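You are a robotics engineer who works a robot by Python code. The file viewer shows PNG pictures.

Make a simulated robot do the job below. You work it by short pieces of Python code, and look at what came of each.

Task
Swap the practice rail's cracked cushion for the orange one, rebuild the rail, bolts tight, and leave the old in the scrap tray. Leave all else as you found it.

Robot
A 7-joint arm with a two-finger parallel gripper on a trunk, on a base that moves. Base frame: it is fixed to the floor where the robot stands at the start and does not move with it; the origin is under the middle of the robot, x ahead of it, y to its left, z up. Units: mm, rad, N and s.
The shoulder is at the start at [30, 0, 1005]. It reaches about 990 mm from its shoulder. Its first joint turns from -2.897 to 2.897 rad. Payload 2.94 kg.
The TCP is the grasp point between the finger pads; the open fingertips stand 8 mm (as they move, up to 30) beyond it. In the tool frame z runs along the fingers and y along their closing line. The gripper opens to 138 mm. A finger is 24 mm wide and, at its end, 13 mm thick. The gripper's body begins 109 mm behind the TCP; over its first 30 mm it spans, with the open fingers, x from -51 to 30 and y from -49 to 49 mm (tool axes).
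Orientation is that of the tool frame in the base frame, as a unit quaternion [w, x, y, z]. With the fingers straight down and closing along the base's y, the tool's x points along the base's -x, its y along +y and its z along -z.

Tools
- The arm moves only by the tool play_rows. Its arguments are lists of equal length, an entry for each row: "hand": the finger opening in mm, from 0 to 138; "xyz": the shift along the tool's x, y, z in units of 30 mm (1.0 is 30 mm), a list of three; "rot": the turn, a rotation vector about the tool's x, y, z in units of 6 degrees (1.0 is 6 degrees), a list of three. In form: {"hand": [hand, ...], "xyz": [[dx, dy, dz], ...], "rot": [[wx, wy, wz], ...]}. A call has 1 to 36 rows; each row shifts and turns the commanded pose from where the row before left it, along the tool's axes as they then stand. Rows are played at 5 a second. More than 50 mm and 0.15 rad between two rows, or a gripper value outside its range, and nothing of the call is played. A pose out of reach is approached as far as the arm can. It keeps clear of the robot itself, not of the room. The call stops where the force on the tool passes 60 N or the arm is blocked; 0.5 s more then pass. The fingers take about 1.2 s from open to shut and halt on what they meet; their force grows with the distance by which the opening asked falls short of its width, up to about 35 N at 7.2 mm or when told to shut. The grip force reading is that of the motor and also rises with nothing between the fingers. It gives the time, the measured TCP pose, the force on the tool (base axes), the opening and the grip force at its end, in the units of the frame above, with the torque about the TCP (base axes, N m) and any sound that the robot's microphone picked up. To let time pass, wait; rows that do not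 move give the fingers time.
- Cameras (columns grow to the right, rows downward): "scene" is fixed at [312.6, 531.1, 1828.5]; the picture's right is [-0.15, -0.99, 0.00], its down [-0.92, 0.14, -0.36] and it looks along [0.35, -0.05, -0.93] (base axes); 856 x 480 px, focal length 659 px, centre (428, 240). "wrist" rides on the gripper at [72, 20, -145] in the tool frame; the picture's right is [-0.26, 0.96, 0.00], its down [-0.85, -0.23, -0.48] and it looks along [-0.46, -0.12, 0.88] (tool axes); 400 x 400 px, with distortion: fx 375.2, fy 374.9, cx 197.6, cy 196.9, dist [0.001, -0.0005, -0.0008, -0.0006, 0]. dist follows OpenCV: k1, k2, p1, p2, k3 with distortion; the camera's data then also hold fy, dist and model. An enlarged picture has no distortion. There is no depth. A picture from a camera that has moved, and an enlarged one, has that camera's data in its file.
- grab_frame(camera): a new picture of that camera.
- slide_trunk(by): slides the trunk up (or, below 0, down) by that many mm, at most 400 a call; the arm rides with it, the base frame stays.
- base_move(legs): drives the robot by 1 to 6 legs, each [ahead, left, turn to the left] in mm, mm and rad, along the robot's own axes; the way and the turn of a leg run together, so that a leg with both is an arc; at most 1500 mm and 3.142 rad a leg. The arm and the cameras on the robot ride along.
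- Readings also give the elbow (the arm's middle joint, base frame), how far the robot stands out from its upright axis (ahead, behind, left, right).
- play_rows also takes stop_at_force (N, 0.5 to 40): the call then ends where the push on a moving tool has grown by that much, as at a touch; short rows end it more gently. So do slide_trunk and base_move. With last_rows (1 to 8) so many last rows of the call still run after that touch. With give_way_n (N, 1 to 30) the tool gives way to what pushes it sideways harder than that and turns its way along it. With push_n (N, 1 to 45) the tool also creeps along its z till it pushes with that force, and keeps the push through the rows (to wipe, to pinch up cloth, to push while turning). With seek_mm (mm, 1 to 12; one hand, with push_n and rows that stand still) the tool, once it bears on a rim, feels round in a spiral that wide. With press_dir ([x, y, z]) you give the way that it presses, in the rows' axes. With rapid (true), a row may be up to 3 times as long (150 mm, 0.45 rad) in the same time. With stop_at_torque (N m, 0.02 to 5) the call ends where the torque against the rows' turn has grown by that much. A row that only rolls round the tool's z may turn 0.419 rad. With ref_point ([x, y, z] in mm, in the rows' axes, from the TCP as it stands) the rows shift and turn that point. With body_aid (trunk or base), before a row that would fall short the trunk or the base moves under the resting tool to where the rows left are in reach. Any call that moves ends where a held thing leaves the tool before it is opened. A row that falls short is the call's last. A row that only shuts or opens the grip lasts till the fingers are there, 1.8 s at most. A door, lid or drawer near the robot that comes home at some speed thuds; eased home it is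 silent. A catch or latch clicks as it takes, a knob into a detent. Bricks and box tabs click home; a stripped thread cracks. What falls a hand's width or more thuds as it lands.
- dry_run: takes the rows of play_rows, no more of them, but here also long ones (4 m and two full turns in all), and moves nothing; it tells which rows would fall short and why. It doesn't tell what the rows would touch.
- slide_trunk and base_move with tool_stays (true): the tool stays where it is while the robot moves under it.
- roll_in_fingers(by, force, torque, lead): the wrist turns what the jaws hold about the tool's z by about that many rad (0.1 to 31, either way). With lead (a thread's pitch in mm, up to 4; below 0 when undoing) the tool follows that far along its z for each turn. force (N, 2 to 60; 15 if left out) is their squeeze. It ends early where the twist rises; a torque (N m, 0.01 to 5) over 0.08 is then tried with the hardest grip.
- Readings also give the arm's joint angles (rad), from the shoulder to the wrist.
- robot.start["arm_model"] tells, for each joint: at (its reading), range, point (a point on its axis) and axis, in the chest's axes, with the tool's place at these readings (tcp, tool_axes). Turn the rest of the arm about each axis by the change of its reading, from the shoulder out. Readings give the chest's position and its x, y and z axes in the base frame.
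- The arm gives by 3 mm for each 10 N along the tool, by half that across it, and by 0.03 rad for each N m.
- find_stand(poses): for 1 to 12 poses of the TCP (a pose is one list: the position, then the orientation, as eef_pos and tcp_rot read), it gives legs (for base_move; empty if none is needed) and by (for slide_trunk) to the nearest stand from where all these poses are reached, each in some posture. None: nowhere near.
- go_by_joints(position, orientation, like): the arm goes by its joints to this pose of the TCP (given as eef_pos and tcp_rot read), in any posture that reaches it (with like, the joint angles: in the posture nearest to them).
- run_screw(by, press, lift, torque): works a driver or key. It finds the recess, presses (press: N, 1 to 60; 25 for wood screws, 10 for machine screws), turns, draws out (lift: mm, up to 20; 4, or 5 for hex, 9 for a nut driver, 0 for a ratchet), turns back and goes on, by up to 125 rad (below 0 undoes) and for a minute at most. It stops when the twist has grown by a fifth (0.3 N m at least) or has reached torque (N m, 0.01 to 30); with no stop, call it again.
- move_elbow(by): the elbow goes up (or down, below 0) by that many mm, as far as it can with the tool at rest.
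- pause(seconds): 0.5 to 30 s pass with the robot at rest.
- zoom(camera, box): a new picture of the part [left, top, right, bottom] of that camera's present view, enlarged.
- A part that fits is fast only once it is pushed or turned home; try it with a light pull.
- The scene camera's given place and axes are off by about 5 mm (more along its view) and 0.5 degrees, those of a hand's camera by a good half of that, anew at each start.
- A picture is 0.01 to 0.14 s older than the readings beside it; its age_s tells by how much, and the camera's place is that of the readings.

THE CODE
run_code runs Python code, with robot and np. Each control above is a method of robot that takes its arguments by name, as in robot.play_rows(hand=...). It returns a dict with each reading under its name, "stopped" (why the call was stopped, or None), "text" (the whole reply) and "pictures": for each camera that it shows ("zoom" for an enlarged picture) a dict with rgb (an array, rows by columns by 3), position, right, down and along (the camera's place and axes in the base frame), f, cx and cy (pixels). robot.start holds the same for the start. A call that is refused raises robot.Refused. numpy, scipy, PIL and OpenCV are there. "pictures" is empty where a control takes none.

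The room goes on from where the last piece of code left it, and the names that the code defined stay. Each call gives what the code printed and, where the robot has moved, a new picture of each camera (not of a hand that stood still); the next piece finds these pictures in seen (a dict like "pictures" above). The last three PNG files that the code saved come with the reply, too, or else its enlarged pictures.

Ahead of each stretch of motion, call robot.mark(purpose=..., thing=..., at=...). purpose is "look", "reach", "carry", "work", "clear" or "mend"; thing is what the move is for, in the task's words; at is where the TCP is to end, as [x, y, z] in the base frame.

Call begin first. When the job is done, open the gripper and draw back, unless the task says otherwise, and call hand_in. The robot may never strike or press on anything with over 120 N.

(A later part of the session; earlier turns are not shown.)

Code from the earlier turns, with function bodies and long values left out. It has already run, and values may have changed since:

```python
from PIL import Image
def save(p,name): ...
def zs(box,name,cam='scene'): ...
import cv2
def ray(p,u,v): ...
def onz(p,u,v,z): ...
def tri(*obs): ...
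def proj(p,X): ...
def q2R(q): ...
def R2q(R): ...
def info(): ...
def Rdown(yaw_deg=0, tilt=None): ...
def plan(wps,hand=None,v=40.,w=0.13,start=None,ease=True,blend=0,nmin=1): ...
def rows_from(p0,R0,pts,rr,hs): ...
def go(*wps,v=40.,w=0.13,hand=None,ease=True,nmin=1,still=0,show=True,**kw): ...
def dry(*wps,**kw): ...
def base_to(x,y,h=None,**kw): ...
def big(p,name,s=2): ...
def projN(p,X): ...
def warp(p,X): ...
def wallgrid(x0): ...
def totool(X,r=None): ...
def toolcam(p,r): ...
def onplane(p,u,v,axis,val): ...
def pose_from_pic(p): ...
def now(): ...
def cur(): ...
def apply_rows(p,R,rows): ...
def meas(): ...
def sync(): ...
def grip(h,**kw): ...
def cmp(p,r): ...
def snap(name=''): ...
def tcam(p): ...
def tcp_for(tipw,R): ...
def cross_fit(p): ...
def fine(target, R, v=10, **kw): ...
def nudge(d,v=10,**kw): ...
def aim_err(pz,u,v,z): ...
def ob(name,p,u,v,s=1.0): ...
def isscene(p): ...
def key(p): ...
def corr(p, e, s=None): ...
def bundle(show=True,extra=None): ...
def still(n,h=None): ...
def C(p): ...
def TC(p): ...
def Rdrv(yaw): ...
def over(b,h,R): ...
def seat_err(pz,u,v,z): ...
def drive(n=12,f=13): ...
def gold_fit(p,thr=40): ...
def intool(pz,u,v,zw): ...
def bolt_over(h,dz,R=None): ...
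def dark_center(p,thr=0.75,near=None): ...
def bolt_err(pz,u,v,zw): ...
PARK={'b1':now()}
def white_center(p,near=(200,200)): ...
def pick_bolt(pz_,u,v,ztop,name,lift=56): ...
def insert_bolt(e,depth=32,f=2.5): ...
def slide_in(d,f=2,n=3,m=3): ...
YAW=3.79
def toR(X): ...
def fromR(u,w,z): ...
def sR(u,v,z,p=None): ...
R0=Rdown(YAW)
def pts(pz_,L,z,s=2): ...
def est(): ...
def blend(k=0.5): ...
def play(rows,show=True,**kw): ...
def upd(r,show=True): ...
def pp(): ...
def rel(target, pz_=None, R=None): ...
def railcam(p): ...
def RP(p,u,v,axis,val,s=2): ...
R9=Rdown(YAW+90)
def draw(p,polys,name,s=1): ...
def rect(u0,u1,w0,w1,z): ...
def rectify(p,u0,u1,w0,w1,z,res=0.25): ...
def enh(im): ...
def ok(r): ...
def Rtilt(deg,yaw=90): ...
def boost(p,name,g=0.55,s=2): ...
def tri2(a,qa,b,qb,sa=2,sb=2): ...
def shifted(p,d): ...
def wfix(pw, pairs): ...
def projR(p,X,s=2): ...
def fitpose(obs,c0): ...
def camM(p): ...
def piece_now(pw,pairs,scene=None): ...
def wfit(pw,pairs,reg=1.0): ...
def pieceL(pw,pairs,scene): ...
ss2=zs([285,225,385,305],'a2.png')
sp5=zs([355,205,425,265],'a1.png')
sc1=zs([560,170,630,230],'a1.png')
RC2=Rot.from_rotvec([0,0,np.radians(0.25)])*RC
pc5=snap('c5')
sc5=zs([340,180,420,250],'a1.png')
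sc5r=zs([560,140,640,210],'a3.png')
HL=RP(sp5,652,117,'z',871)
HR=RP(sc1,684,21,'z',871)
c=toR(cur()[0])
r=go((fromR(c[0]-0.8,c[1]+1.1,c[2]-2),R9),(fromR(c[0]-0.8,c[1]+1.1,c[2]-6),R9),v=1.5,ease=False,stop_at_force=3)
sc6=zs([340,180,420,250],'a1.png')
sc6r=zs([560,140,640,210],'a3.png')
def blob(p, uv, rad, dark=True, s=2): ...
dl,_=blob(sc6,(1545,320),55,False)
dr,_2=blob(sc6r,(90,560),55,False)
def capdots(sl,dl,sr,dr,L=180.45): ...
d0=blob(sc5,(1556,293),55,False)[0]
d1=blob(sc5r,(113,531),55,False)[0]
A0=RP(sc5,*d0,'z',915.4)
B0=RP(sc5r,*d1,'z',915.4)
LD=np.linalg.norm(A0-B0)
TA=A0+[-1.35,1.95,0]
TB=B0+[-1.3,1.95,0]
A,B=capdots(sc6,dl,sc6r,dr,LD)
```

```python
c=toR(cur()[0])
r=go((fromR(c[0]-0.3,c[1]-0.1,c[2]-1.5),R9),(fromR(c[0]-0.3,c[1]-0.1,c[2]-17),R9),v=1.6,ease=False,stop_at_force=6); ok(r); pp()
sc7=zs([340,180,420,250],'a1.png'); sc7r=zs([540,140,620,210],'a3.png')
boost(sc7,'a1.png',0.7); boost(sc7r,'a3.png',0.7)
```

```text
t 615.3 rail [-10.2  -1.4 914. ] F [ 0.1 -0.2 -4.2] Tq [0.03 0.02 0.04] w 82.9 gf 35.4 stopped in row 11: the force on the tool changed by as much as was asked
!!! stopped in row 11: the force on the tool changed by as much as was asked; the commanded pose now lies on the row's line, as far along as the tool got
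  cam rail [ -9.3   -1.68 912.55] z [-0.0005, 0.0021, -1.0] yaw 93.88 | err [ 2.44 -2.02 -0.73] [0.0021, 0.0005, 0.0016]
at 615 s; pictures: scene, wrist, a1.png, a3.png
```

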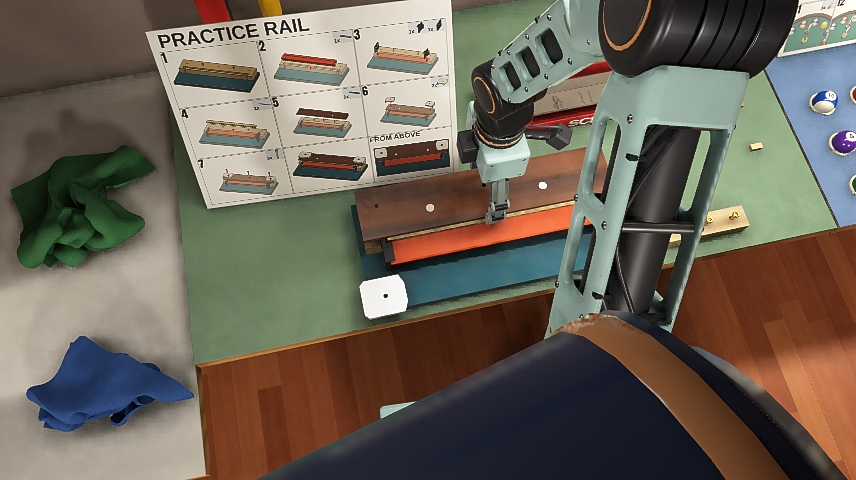

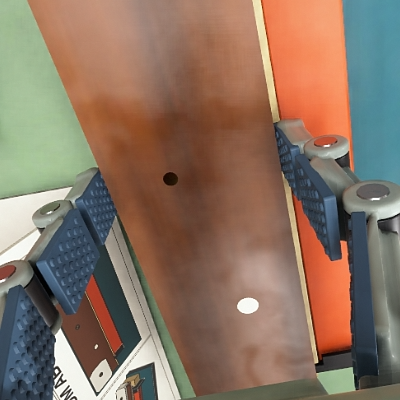

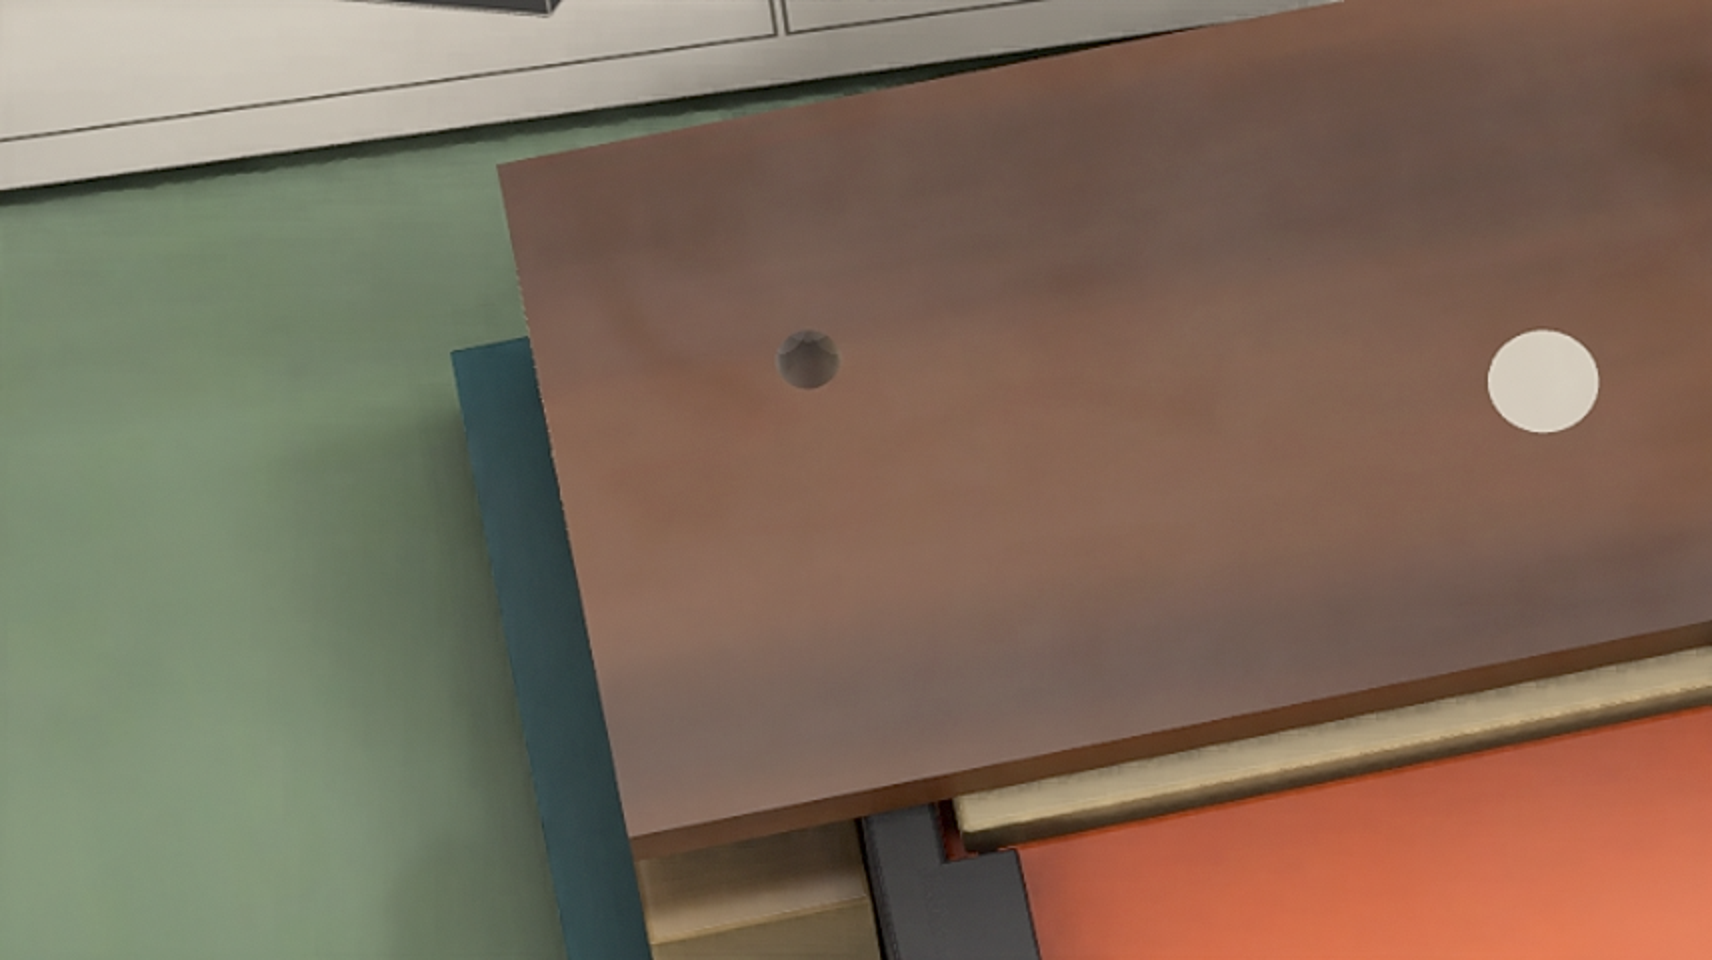

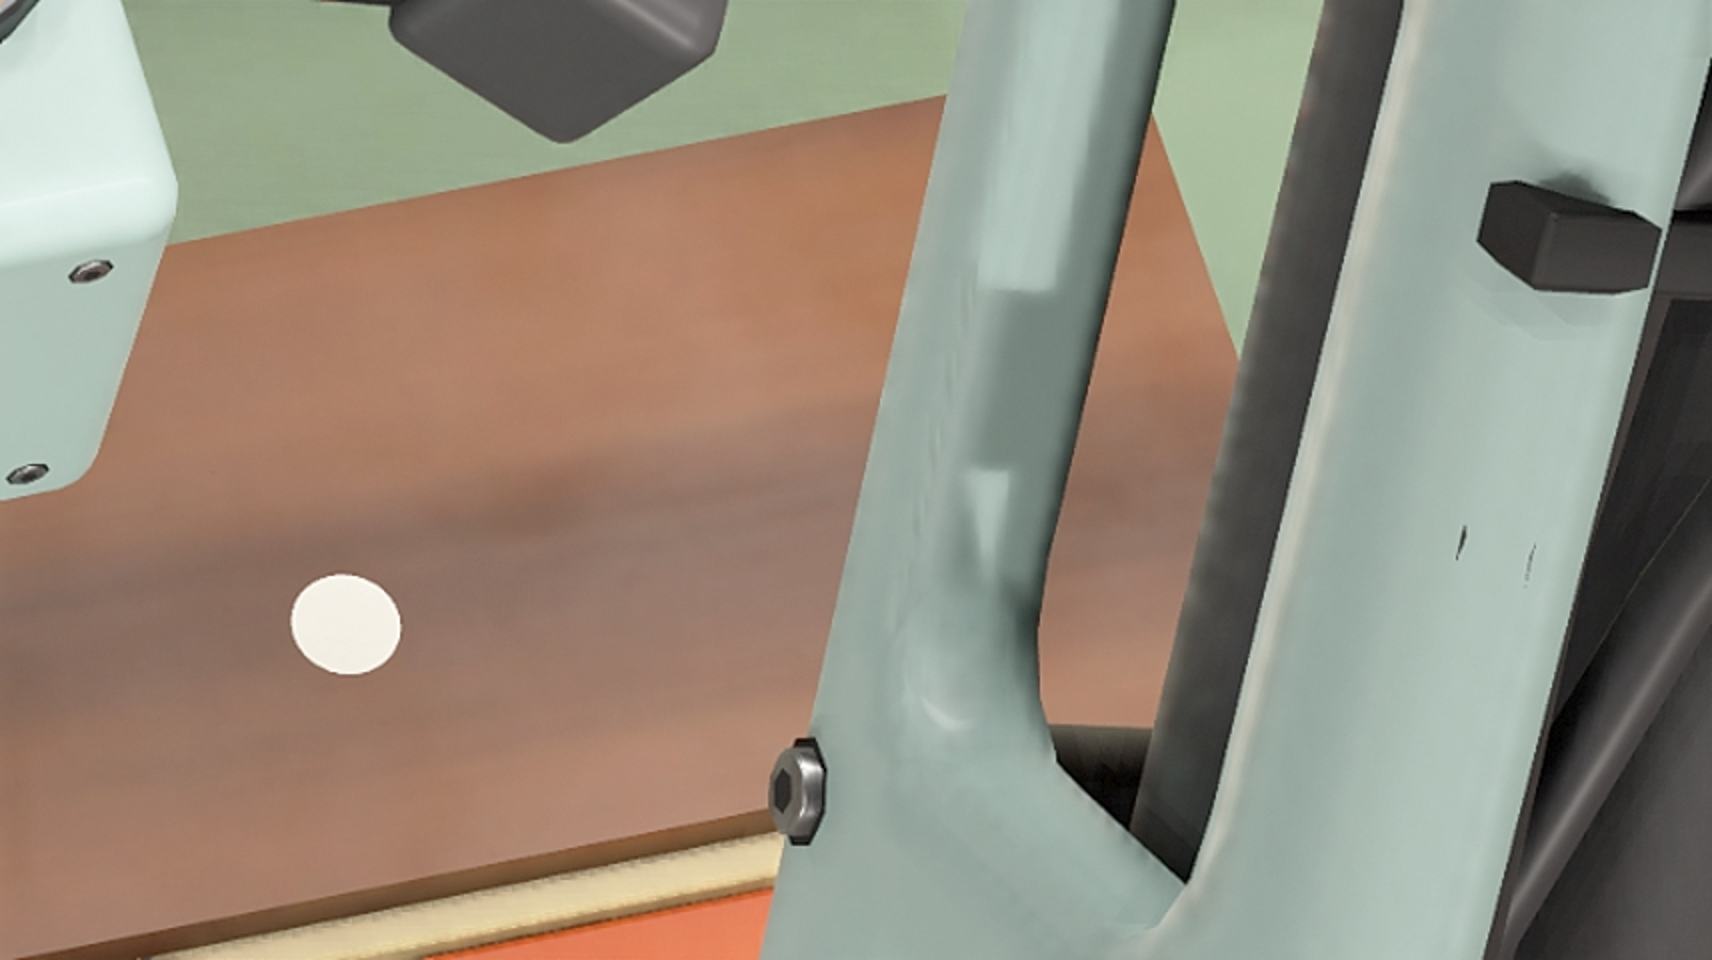

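```python
for z in (895.1,895.6):
    print(z,'hole L',RP(sc7,808,360,'z',z),'dots',RP(sc7,1543.5,381,'z',z),RP(sc7r,346,624,'z',z))
print(HL,TA,TB)
```

```text
895.1 hole L [ -0.1  169.81 895.1 ] dots [-19.98  89.57 895.1 ] [-19.98 -90.73 895.1 ]
895.6 hole L [ -0.32 169.82 895.6 ] dots [-20.19  89.62 895.6 ] [-20.19 -90.58 895.6 ]
[  0.1 170.2 871. ] [-19.9   90.03 915.4 ] [-19.77 -90.49 915.4 ]
at 615 s; pictures: none, as the robot has not moved
```

```python
r=nudge([0,0,-1.0],v=1.0)
robot.mark(purpose='clear',thing='brown cap',at=fromR(-11,0,935).tolist())
r=play(dict(hand=[82,87,92,95],xyz=[[0,0,0]]*4,rot=[[0,0,0]]*4)); ok(r)
c=toR(cur()[0])
r=go((fromR(c[0],c[1],c[2]+20),R9,96),v=10); ok(r)
sc8=zs([340,180,420,250],'a1.png'); boost(sc8,'a1.png',0.7)
print({k:(toR(v[0]).round(1).tolist()) for k,v in PARK.items()})
for n in ('pm1','pm2_','pm3','pm4','pn1','po2','po3','M1','N1'):
    p_=globals()[n]; print(n,toR(pose_from_pic(p_)[0]),p_['f'],p_['cx'],p_['cy'])
im=np.concatenate([np.concatenate([globals()[n]['rgb'] for n in row],1) for row in (('pm1','pm2_','pm3','pm4'),('pn1','po2','po3','N1'))],0); Image.fromarray(im).save('a2.png')
```

```text
t 615.6 rail [-10.1  -1.4 914. ] F [0.  0.7 0.9] Tq [-0.12  0.1   0.05] w 82.9 gf 34.4 
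t 617.0 rail [ -9.9  -1.5 913.9] F [ 0.4 -0.1 -0.1] Tq [0.04 0.03 0.01] w 95.2 gf 0.1 mean force: [-0.02, -0.04, -0.63]
t 618.1 rail [-11.9  -0.7 932.6] F [-0.5 -0.6  0.3] Tq [-0.03  0.01 -0.02] w 95.2 gf 0.1 
{'b1': [-121.0, -294.6, 888.0], 'b2': [-122.8, -339.7, 886.3], 'b3': [-122.9, -386.1, 888.2], 'pR': [-131.5, -186.4, 866.6], 'pL': [-131.8, 185.6, 868.5], 'cap': [-41.9, 421.9, 864.7], 'capcmd': [-42.0, 423.0, 864.0], 'strip': [-34.8, 413.9, 880.7], 'eL': [-109.3, 275.4, 888.0], 'eR': [-100.5, -250.5, 885.6]}
pm1 [   0.67 -174.09  972.47] 714.3 204.7 279.6
pm2_ [   1.87 -173.51  920.6 ] 576.6 196.0 194.9
pm3 [  -0.6  -173.28  921.92] 576.6 196.0 194.9
pm4 [  -2.28 -174.19  937.64] 576.6 196.0 194.9
pn1 [-132.17 -185.02  894.21] 576.9 196.0 256.5
po2 [ -1.55 174.14 938.55] 576.6 196.0 194.9
po3 [-131.7   182.97  891.59] 576.6 196.0 194.9
M1 [   0.67 -174.09  972.47] 375.2 197.6 196.9
N1 [-132.17 -185.02  894.21] 375.2 197.6 196.9
at 618 s; pictures: scene, wrist, a1.png, a2.png
```

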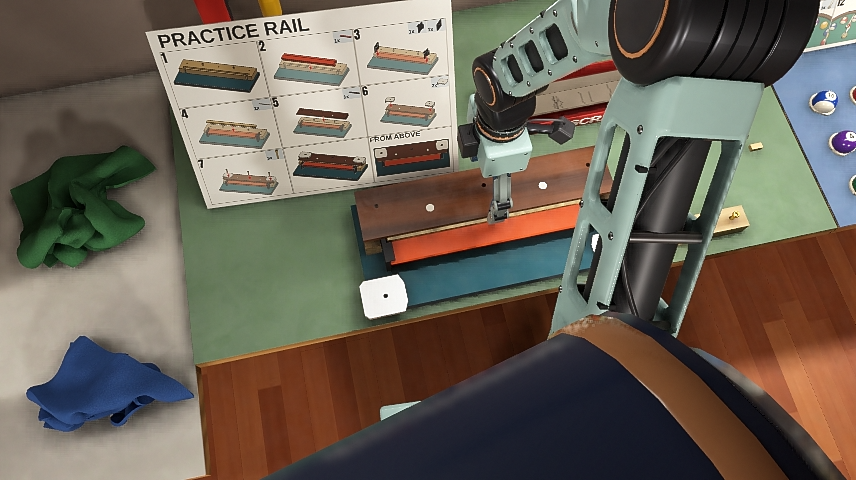

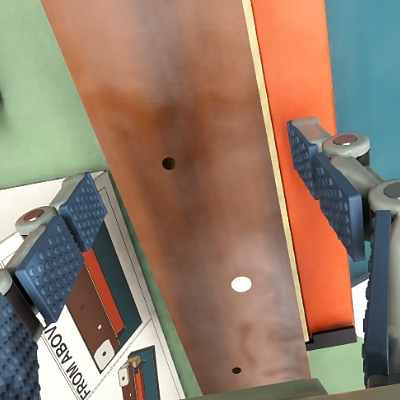

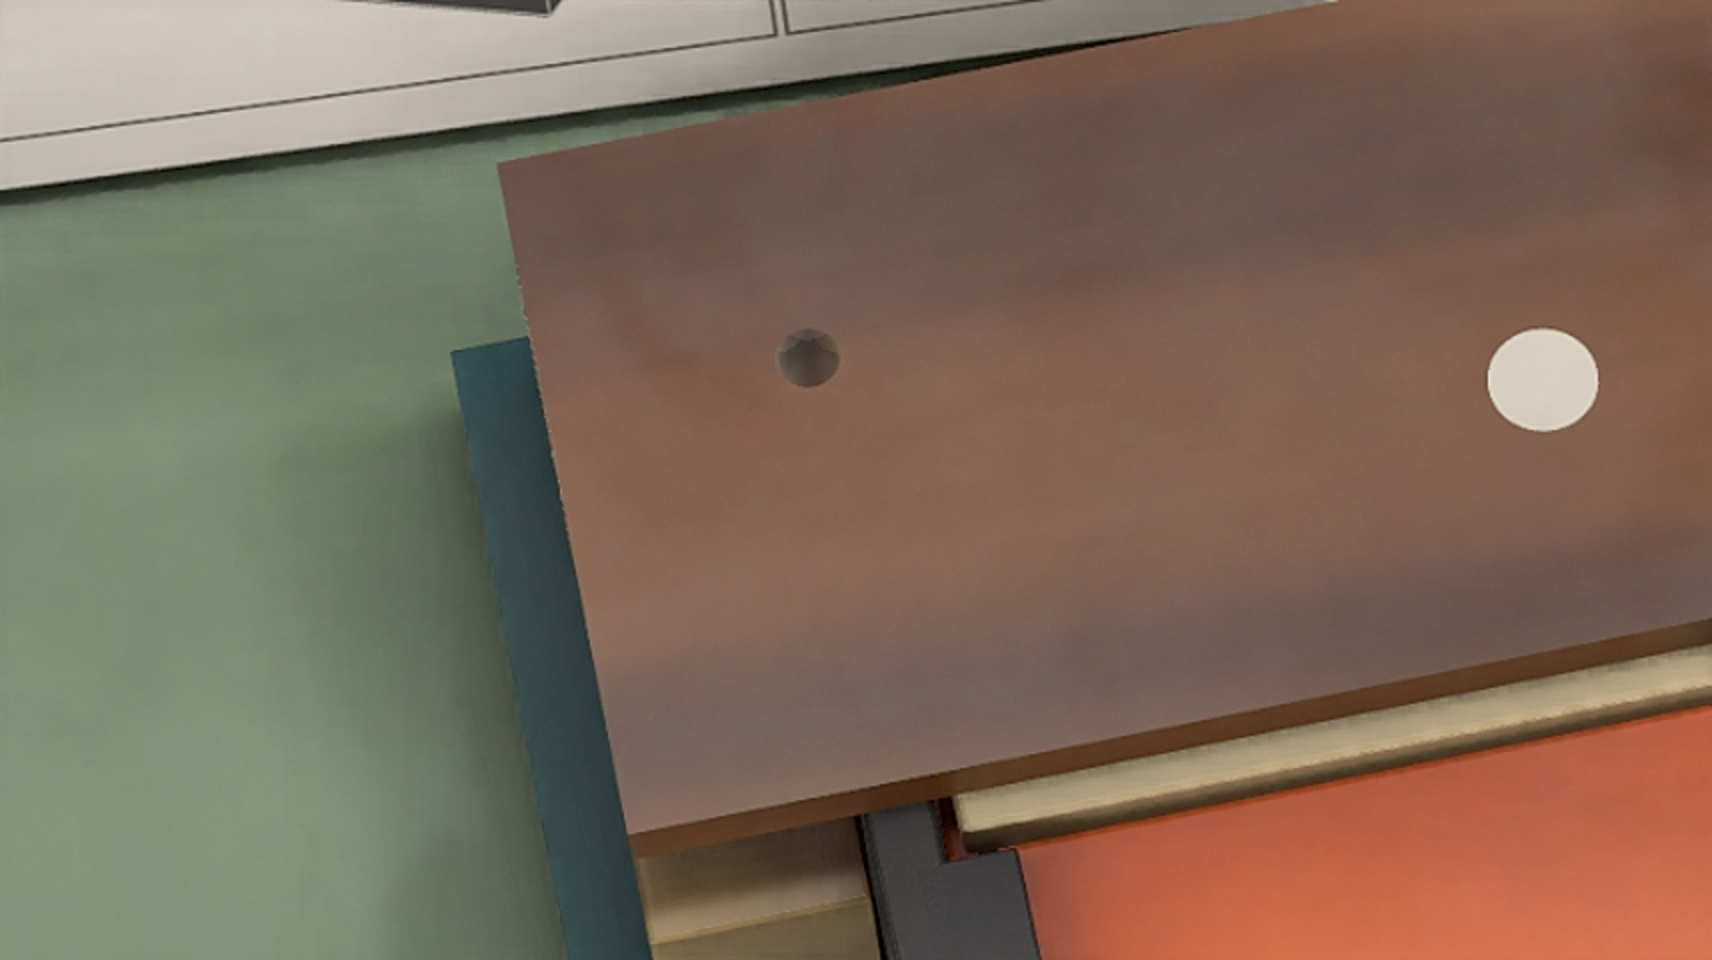

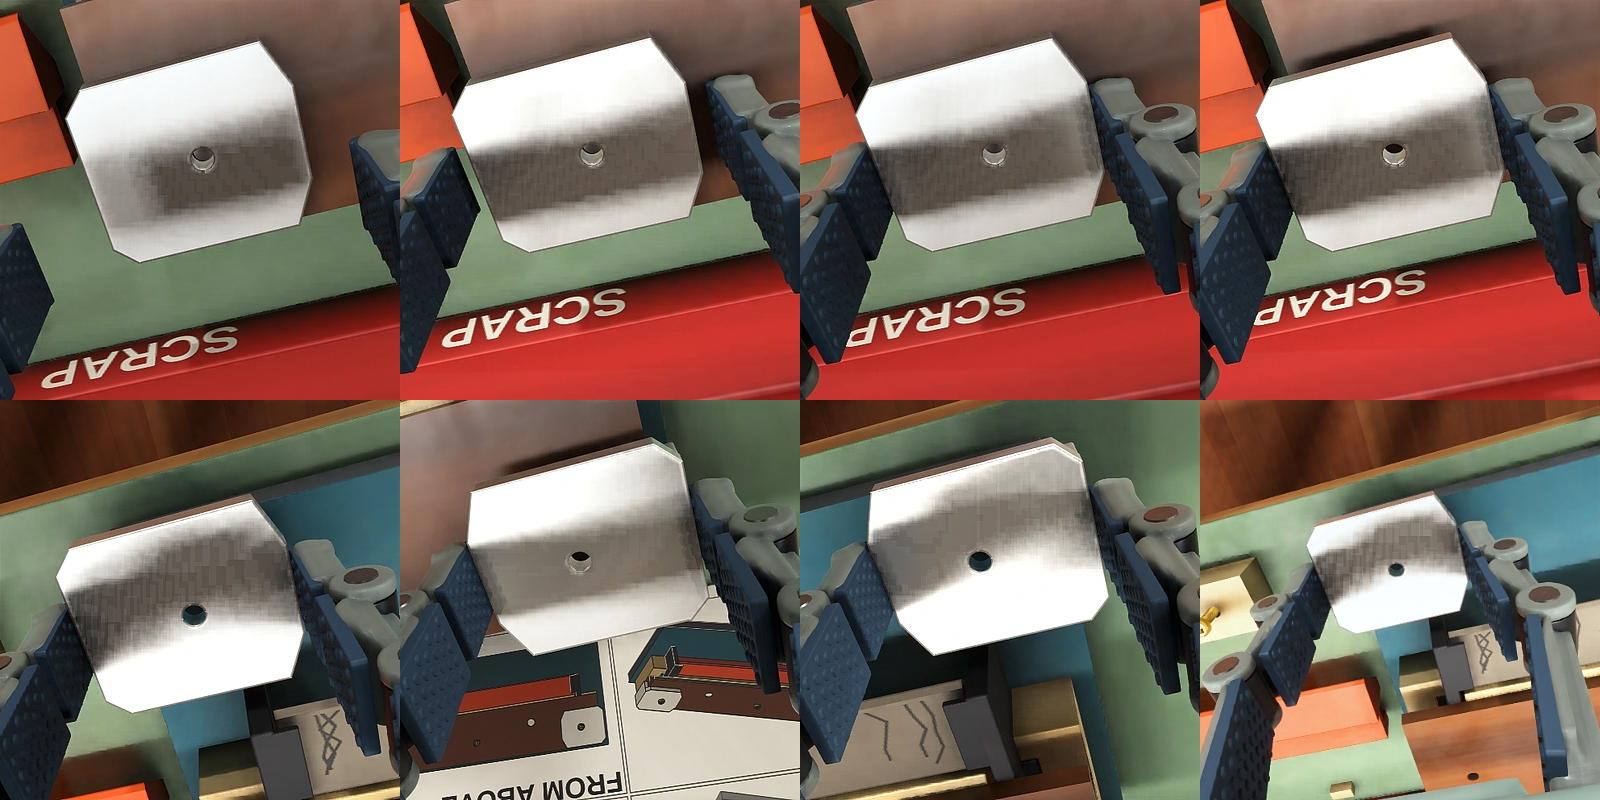

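```python
hp=RP(ss2,1464,849,'z',849); a=RP(ss2,1193,677,'z',849); b=RP(ss2,1608,592,'z',849); yl=np.degrees(np.arctan2(b[0]-a[0],a[1]-b[1])); print(hp,a,b,yl)
RPL=Rdown(YAW+yl)
robot.mark(purpose='reach',thing='left corner plate',at=fromR(hp[0],hp[1]+3,868.5).tolist())
r=go((fromR(-25,15,940),Rdown(YAW+80),94),(fromR(hp[0]+8,hp[1]-5,925),RPL,82),(fromR(hp[0]-0.5,hp[1]+3,905),RPL,80),(fromR(hp[0]-0.5,hp[1]+3,888),RPL,80),v=28,still=1); ok(r); pp()
pk1=zs([70,50,330,310],'a1.png','wrist'); big(pk1,'a1.png'); print(pk1['f'],pk1['cx'],pk1['cy'])
```

```text
[-129.95  183.21  849.  ] [-99.99 212.99 849.  ] [-100.02  158.37  849.  ] -0.029944977302940608
t 621.7 rail [-128.3  183.2  888. ] F [ 0.1  0.3 -0.4] Tq [ 0.03 -0.02 -0.02] w 79.5 gf 0.0 
  cam rail [-129.37  182.51  888.  ] z [0.0017, 0.0016, -1.0] yaw 3.51 | err [ 1.33 -3.62 -0.  ] [0.0016, -0.0017, -0.0043]
576.6 196.0 225.7
at 622 s; pictures: scene, wrist, a1.png
```

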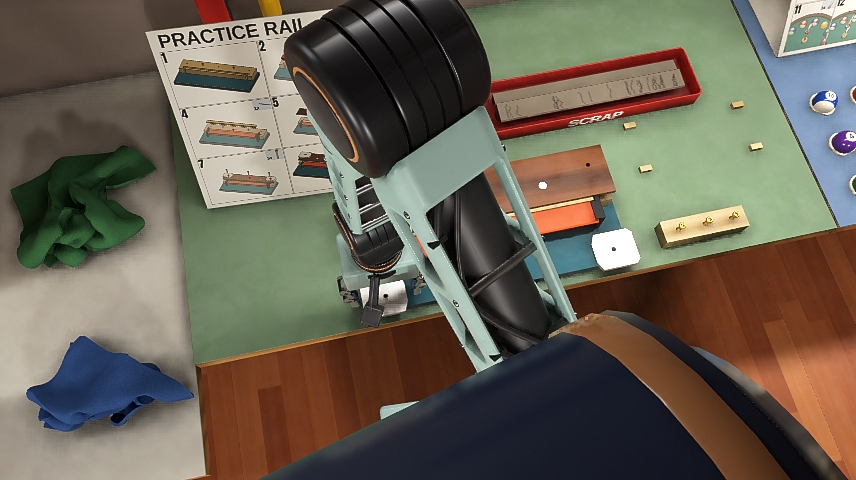

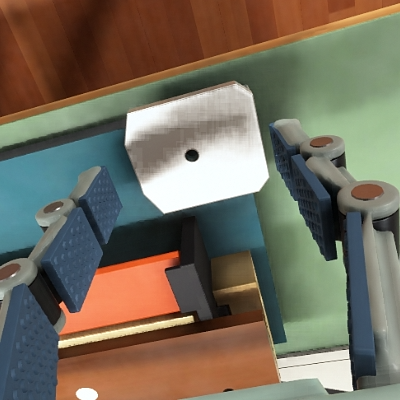

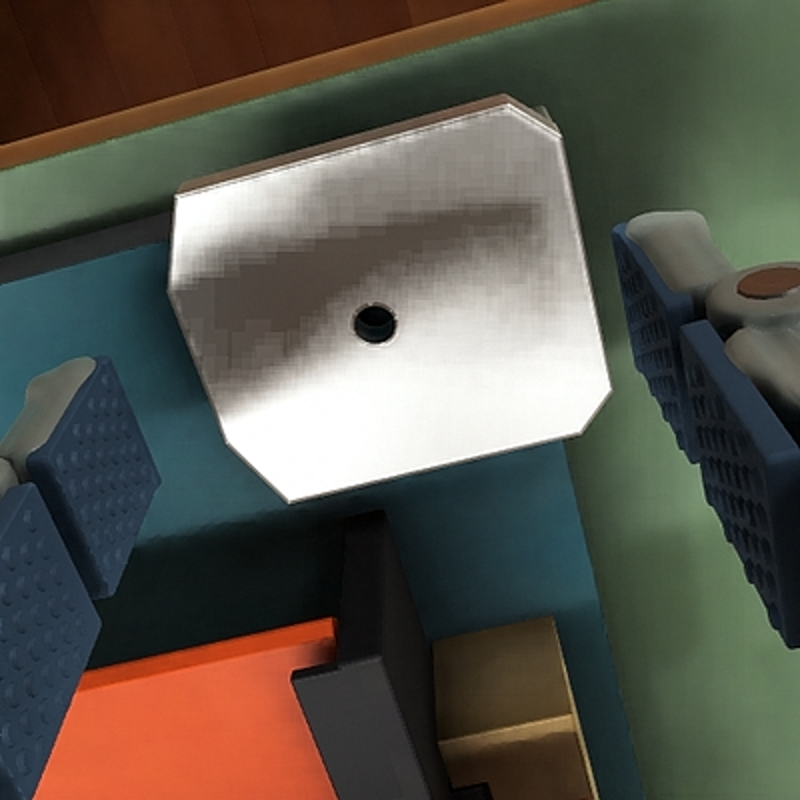

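```python
q_=pts(pk1,[(375,323),(289,503),(581,434),(612,392),(563,135),(166,289),(225,442)],849); print(q_)
wc=(q_[3:5,1].mean()+q_[5:,1].mean())/2; print('width',q_[3:5,1].mean()-q_[5:,1].mean(),'yaw',np.degrees(np.arctan2(q_[1,0]-q_[2,0],q_[2,1]-q_[1,1])))
t=rel(fromR(q_[0,0]-0.5,wc-0.5-1.0,868.6),pk1); print(toR(t))
r=go((t+[0,0,10],RPL,80),(t,RPL,79),v=5,ease=False,stop_at_force=4); ok(r); pp()
pk2=zs([70,50,330,310],'a1.png','wrist'); big(pk2,'a1.png')
```

```text
[[-129.19  183.4   849.  ]
 [ -98.77  158.44  849.  ]
 [ -98.98  213.42  849.  ]
 [-105.79  220.23  849.  ]
 [-152.14  220.47  849.  ]
 [-144.22  151.09  849.  ]
 [-114.01  151.16  849.  ]]
width 69.22773064796763 yaw 0.2129537696198762
[-130.77  187.93  868.6 ]
t 623.2 rail [-128.9  185.4  869.2] F [-0.1  0.1 -0.5] Tq [ 0.02 -0.01  0.03] w 78.6 gf 0.1 
  cam rail [-130.64  186.    868.31] z [0.0003, 0.0007, -1.0] yaw 3.53 | err [ 0.26 -1.92 -0.29] [0.0007, -0.0003, -0.004]
at 623 s; pictures: scene, wrist, a1.png
```

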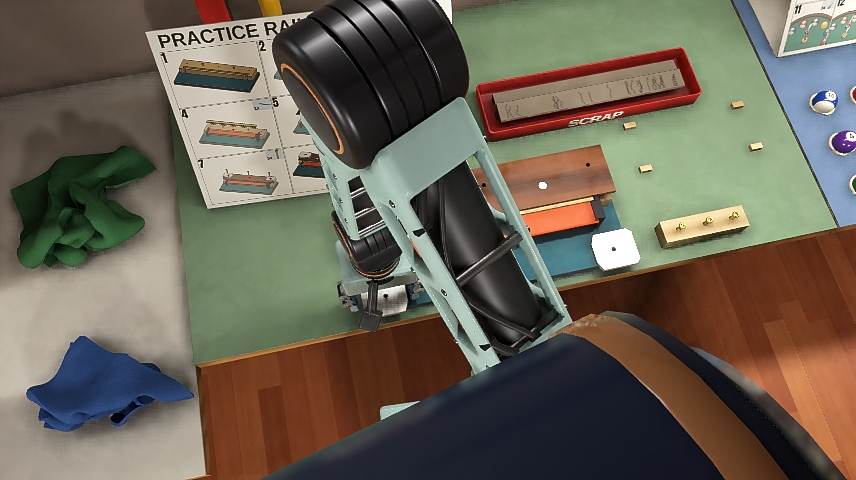

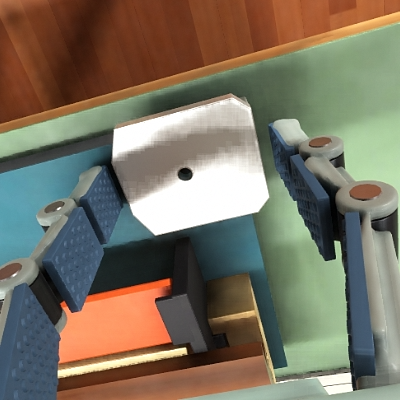

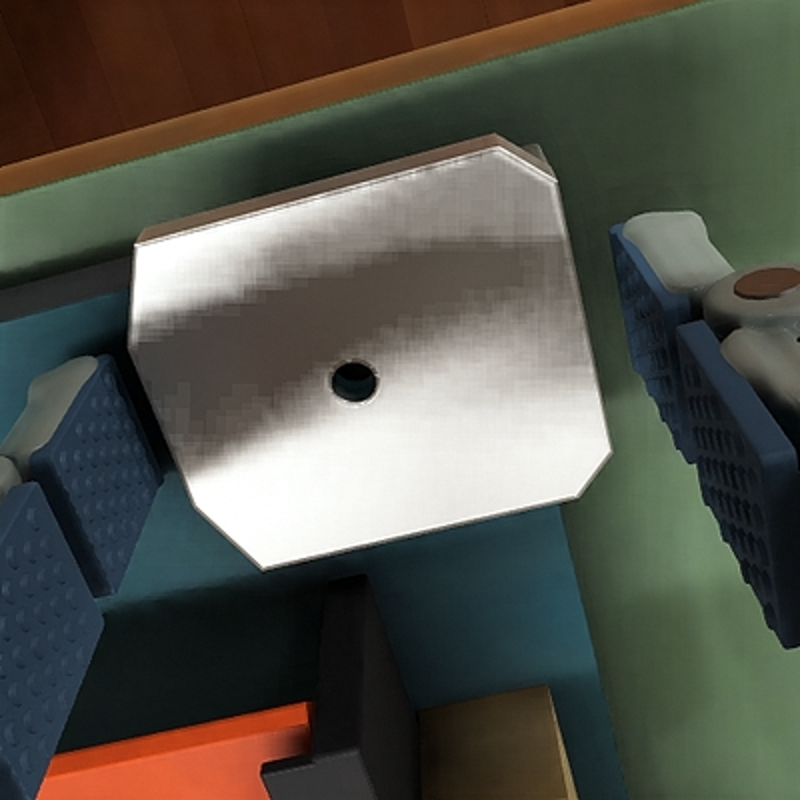

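```python
r=grip(63)
pk3=zs([70,50,330,310],'a1.png','wrist')
if ok(r) and 66<r['width']<72:
    robot.mark(purpose='carry',thing='left corner plate onto the cap',at=fromR(-0.5,172.7,922.3).tolist())
    c=toR(cur()[0])
    r=go((fromR(c[0],c[1],900),RPL),(fromR(-122,c[1],938),RPL),(fromR(-95,c[1],948),RPL),(fromR(-8,179,948),R0),(fromR(-1.5,175.5,943),R0),(fromR(-1.5,175.5,932),R0),v=16,still=1); ok(r); pp()
    pk4=zs([70,50,330,310],'a1.png','wrist'); big(pk4,'a1.png'); big(pk3,'a2.png')
    sk4=zs([335,175,425,250],'a3.png'); boost(sk4,'a3.png',0.8)
```

```text
t 624.3 rail [-128.9  185.4  869.4] F [-0.2  1.1 -0.7] Tq [ 0.02  0.01 -0.01] w 68.6 gf 20.4 mean force: [-0.05, -0.15, 0.28]
t 627.8 rail [ -0.5 173.3 931.3] F [-0.1 -0.3 -1.1] Tq [ 0.03 -0.01 -0.02] w 68.6 gf 20.7 
  cam rail [ -1.65 172.16 930.19] z [0.0013, -0.0001, -1.0] yaw 3.48 | err [ 0.07 -3.35 -1.81] [-0.0001, -0.0013, -0.0055]
at 628 s; pictures: scene, wrist, a1.png, a2.png, a3.png
```

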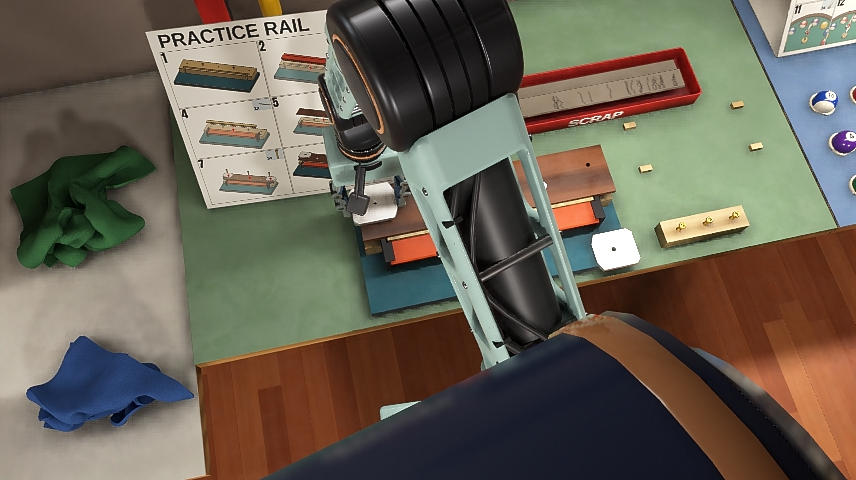

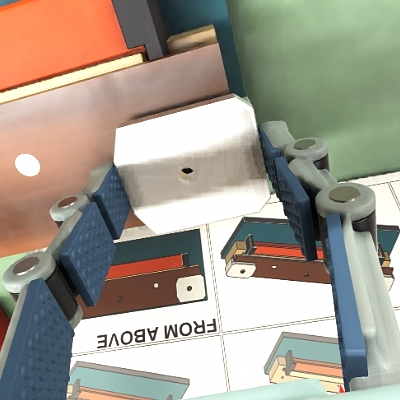

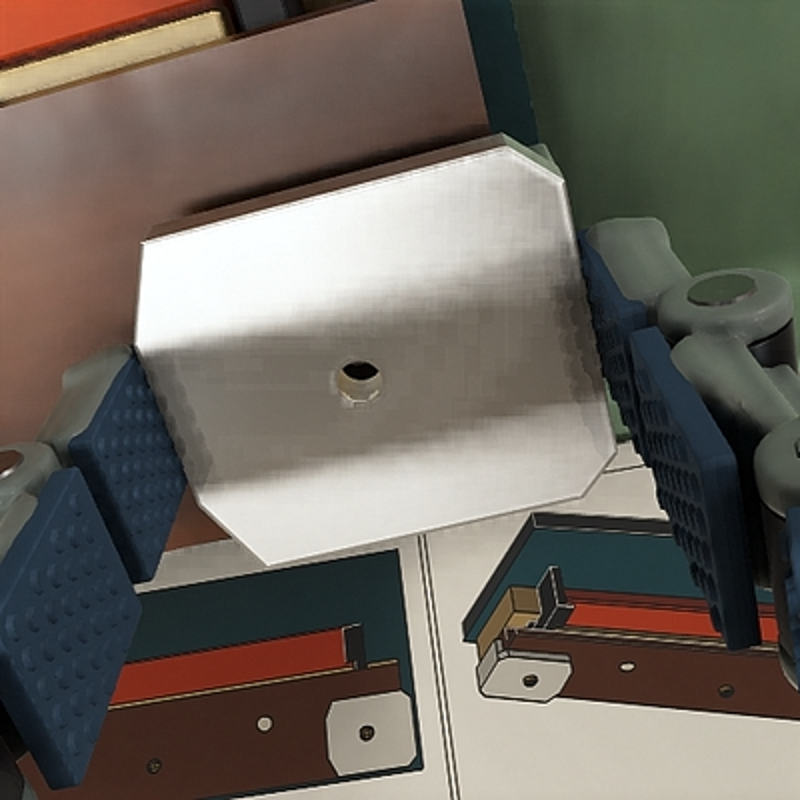

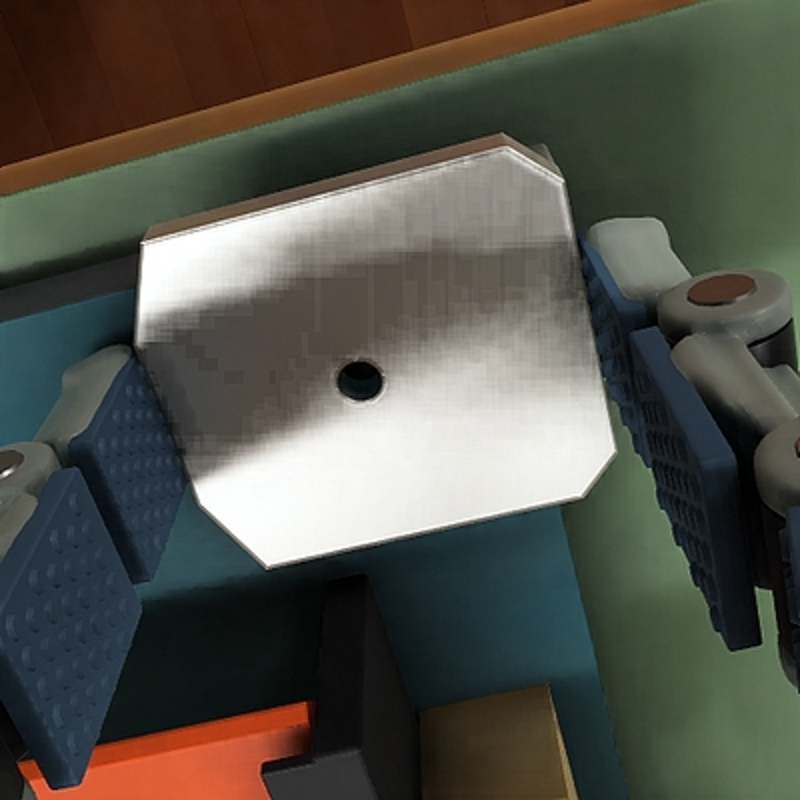

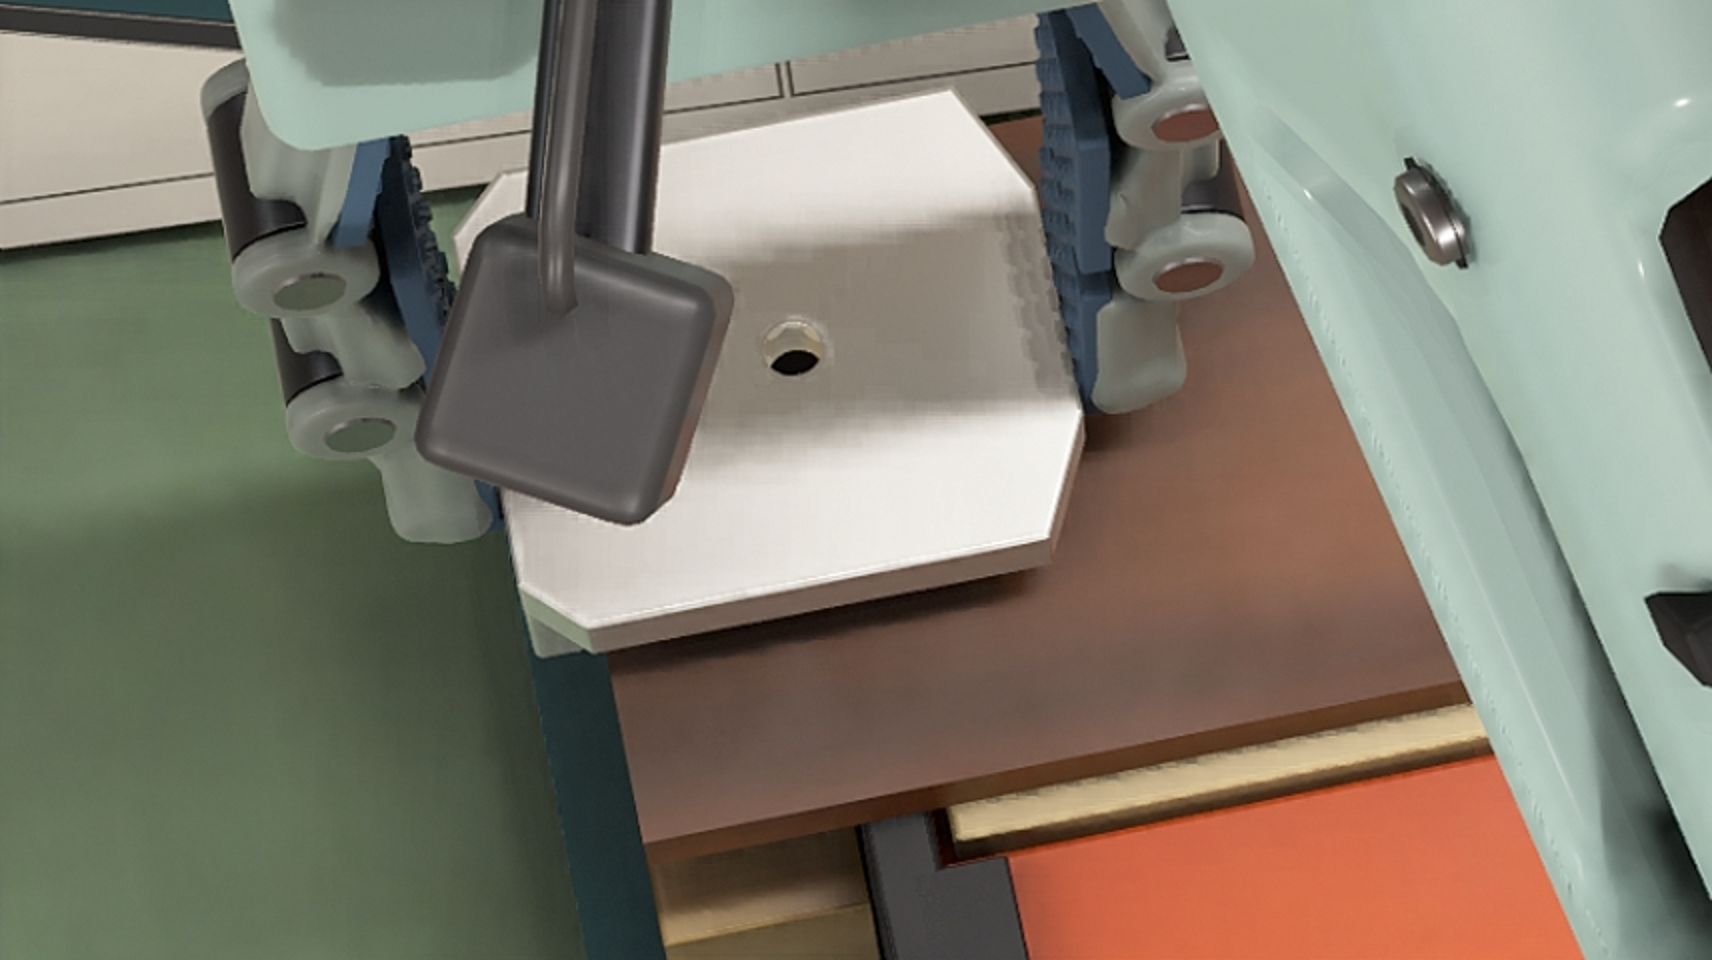

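```python
CH_L=RP(sc8,808,357.5,'z',895.1); print('cap hole',CH_L)
SC=RP(sk4,952,840,'z',886.5); print('strip corner',SC)
wk=wfit(pk4,[((222,10),SC)],reg=1.5)
print(tri2(sk4,(794,347),wk,(360,381)),tri2(sk4,(1048,540),wk,(142,241)),tri2(sk4,(593,630),wk,(506,146)),tri2(sk4,(952,89),wk,(268,568)))
for z in (911,912): print(z,RP(sk4,794,347,'z',z),RP(sk4,1048,540,'z',z),RP(sk4,593,630,'z',z),'lip',RP(sk4,535,658,'u',-23))
```

```text
cap hole [  0.2  169.76 895.1 ]
strip corner [-55.93 163.93 886.5 ]
shift [-0.41  0.39 -0.11] res [ 0.1 -0.2 -0.6  0.6 -0.2]
(array([ -0.04, 170.82, 910.18]), np.float64(0.81)) (array([-30.94, 146.31, 911.49]), np.float64(0.28)) (array([-30.77, 200.67, 911.48]), np.float64(0.32)) (array([ 29.73, 145.9 , 909.88]), np.float64(0.2))
911 [  0.04 170.81 911.  ] [-30.6  146.22 911.  ] [-30.59 200.52 911.  ] lip [-23.   208.33 887.75]
912 [ -0.41 170.82 912.  ] [-31.02 146.27 912.  ] [-31.01 200.5  912.  ] lip [-23.   208.33 887.75]
at 628 s; pictures: none, as the robot has not moved
```

```python
c=toR(cur()[0])
r=go((fromR(c[0],c[1]-0.8,c[2]-3),R0),(fromR(c[0],c[1]-0.8,c[2]-7),R0),v=1.5,ease=False,stop_at_force=3); ok(r); pp()
pk5=zs([150,140,230,220],'a1.png','wrist'); big(pk5,'a1.png')
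sk5=zs([335,175,425,250],'a3.png'); boost(sk5,'a3.png',0.8)
```

```text
t 629.3 rail [  1.1 173.  926.1] F [-1.1  0.  -1.5] Tq [-0.01  0.01  0.02] w 68.6 gf 20.9 
  cam rail [ -0.2  171.91 925.21] z [0.0005, 0.0016, -1.0] yaw 3.40 | err [ 1.48 -2.69  0.21] [0.0016, -0.0004, -0.0068]
at 629 s; pictures: scene, wrist, a1.png, a3.png
```

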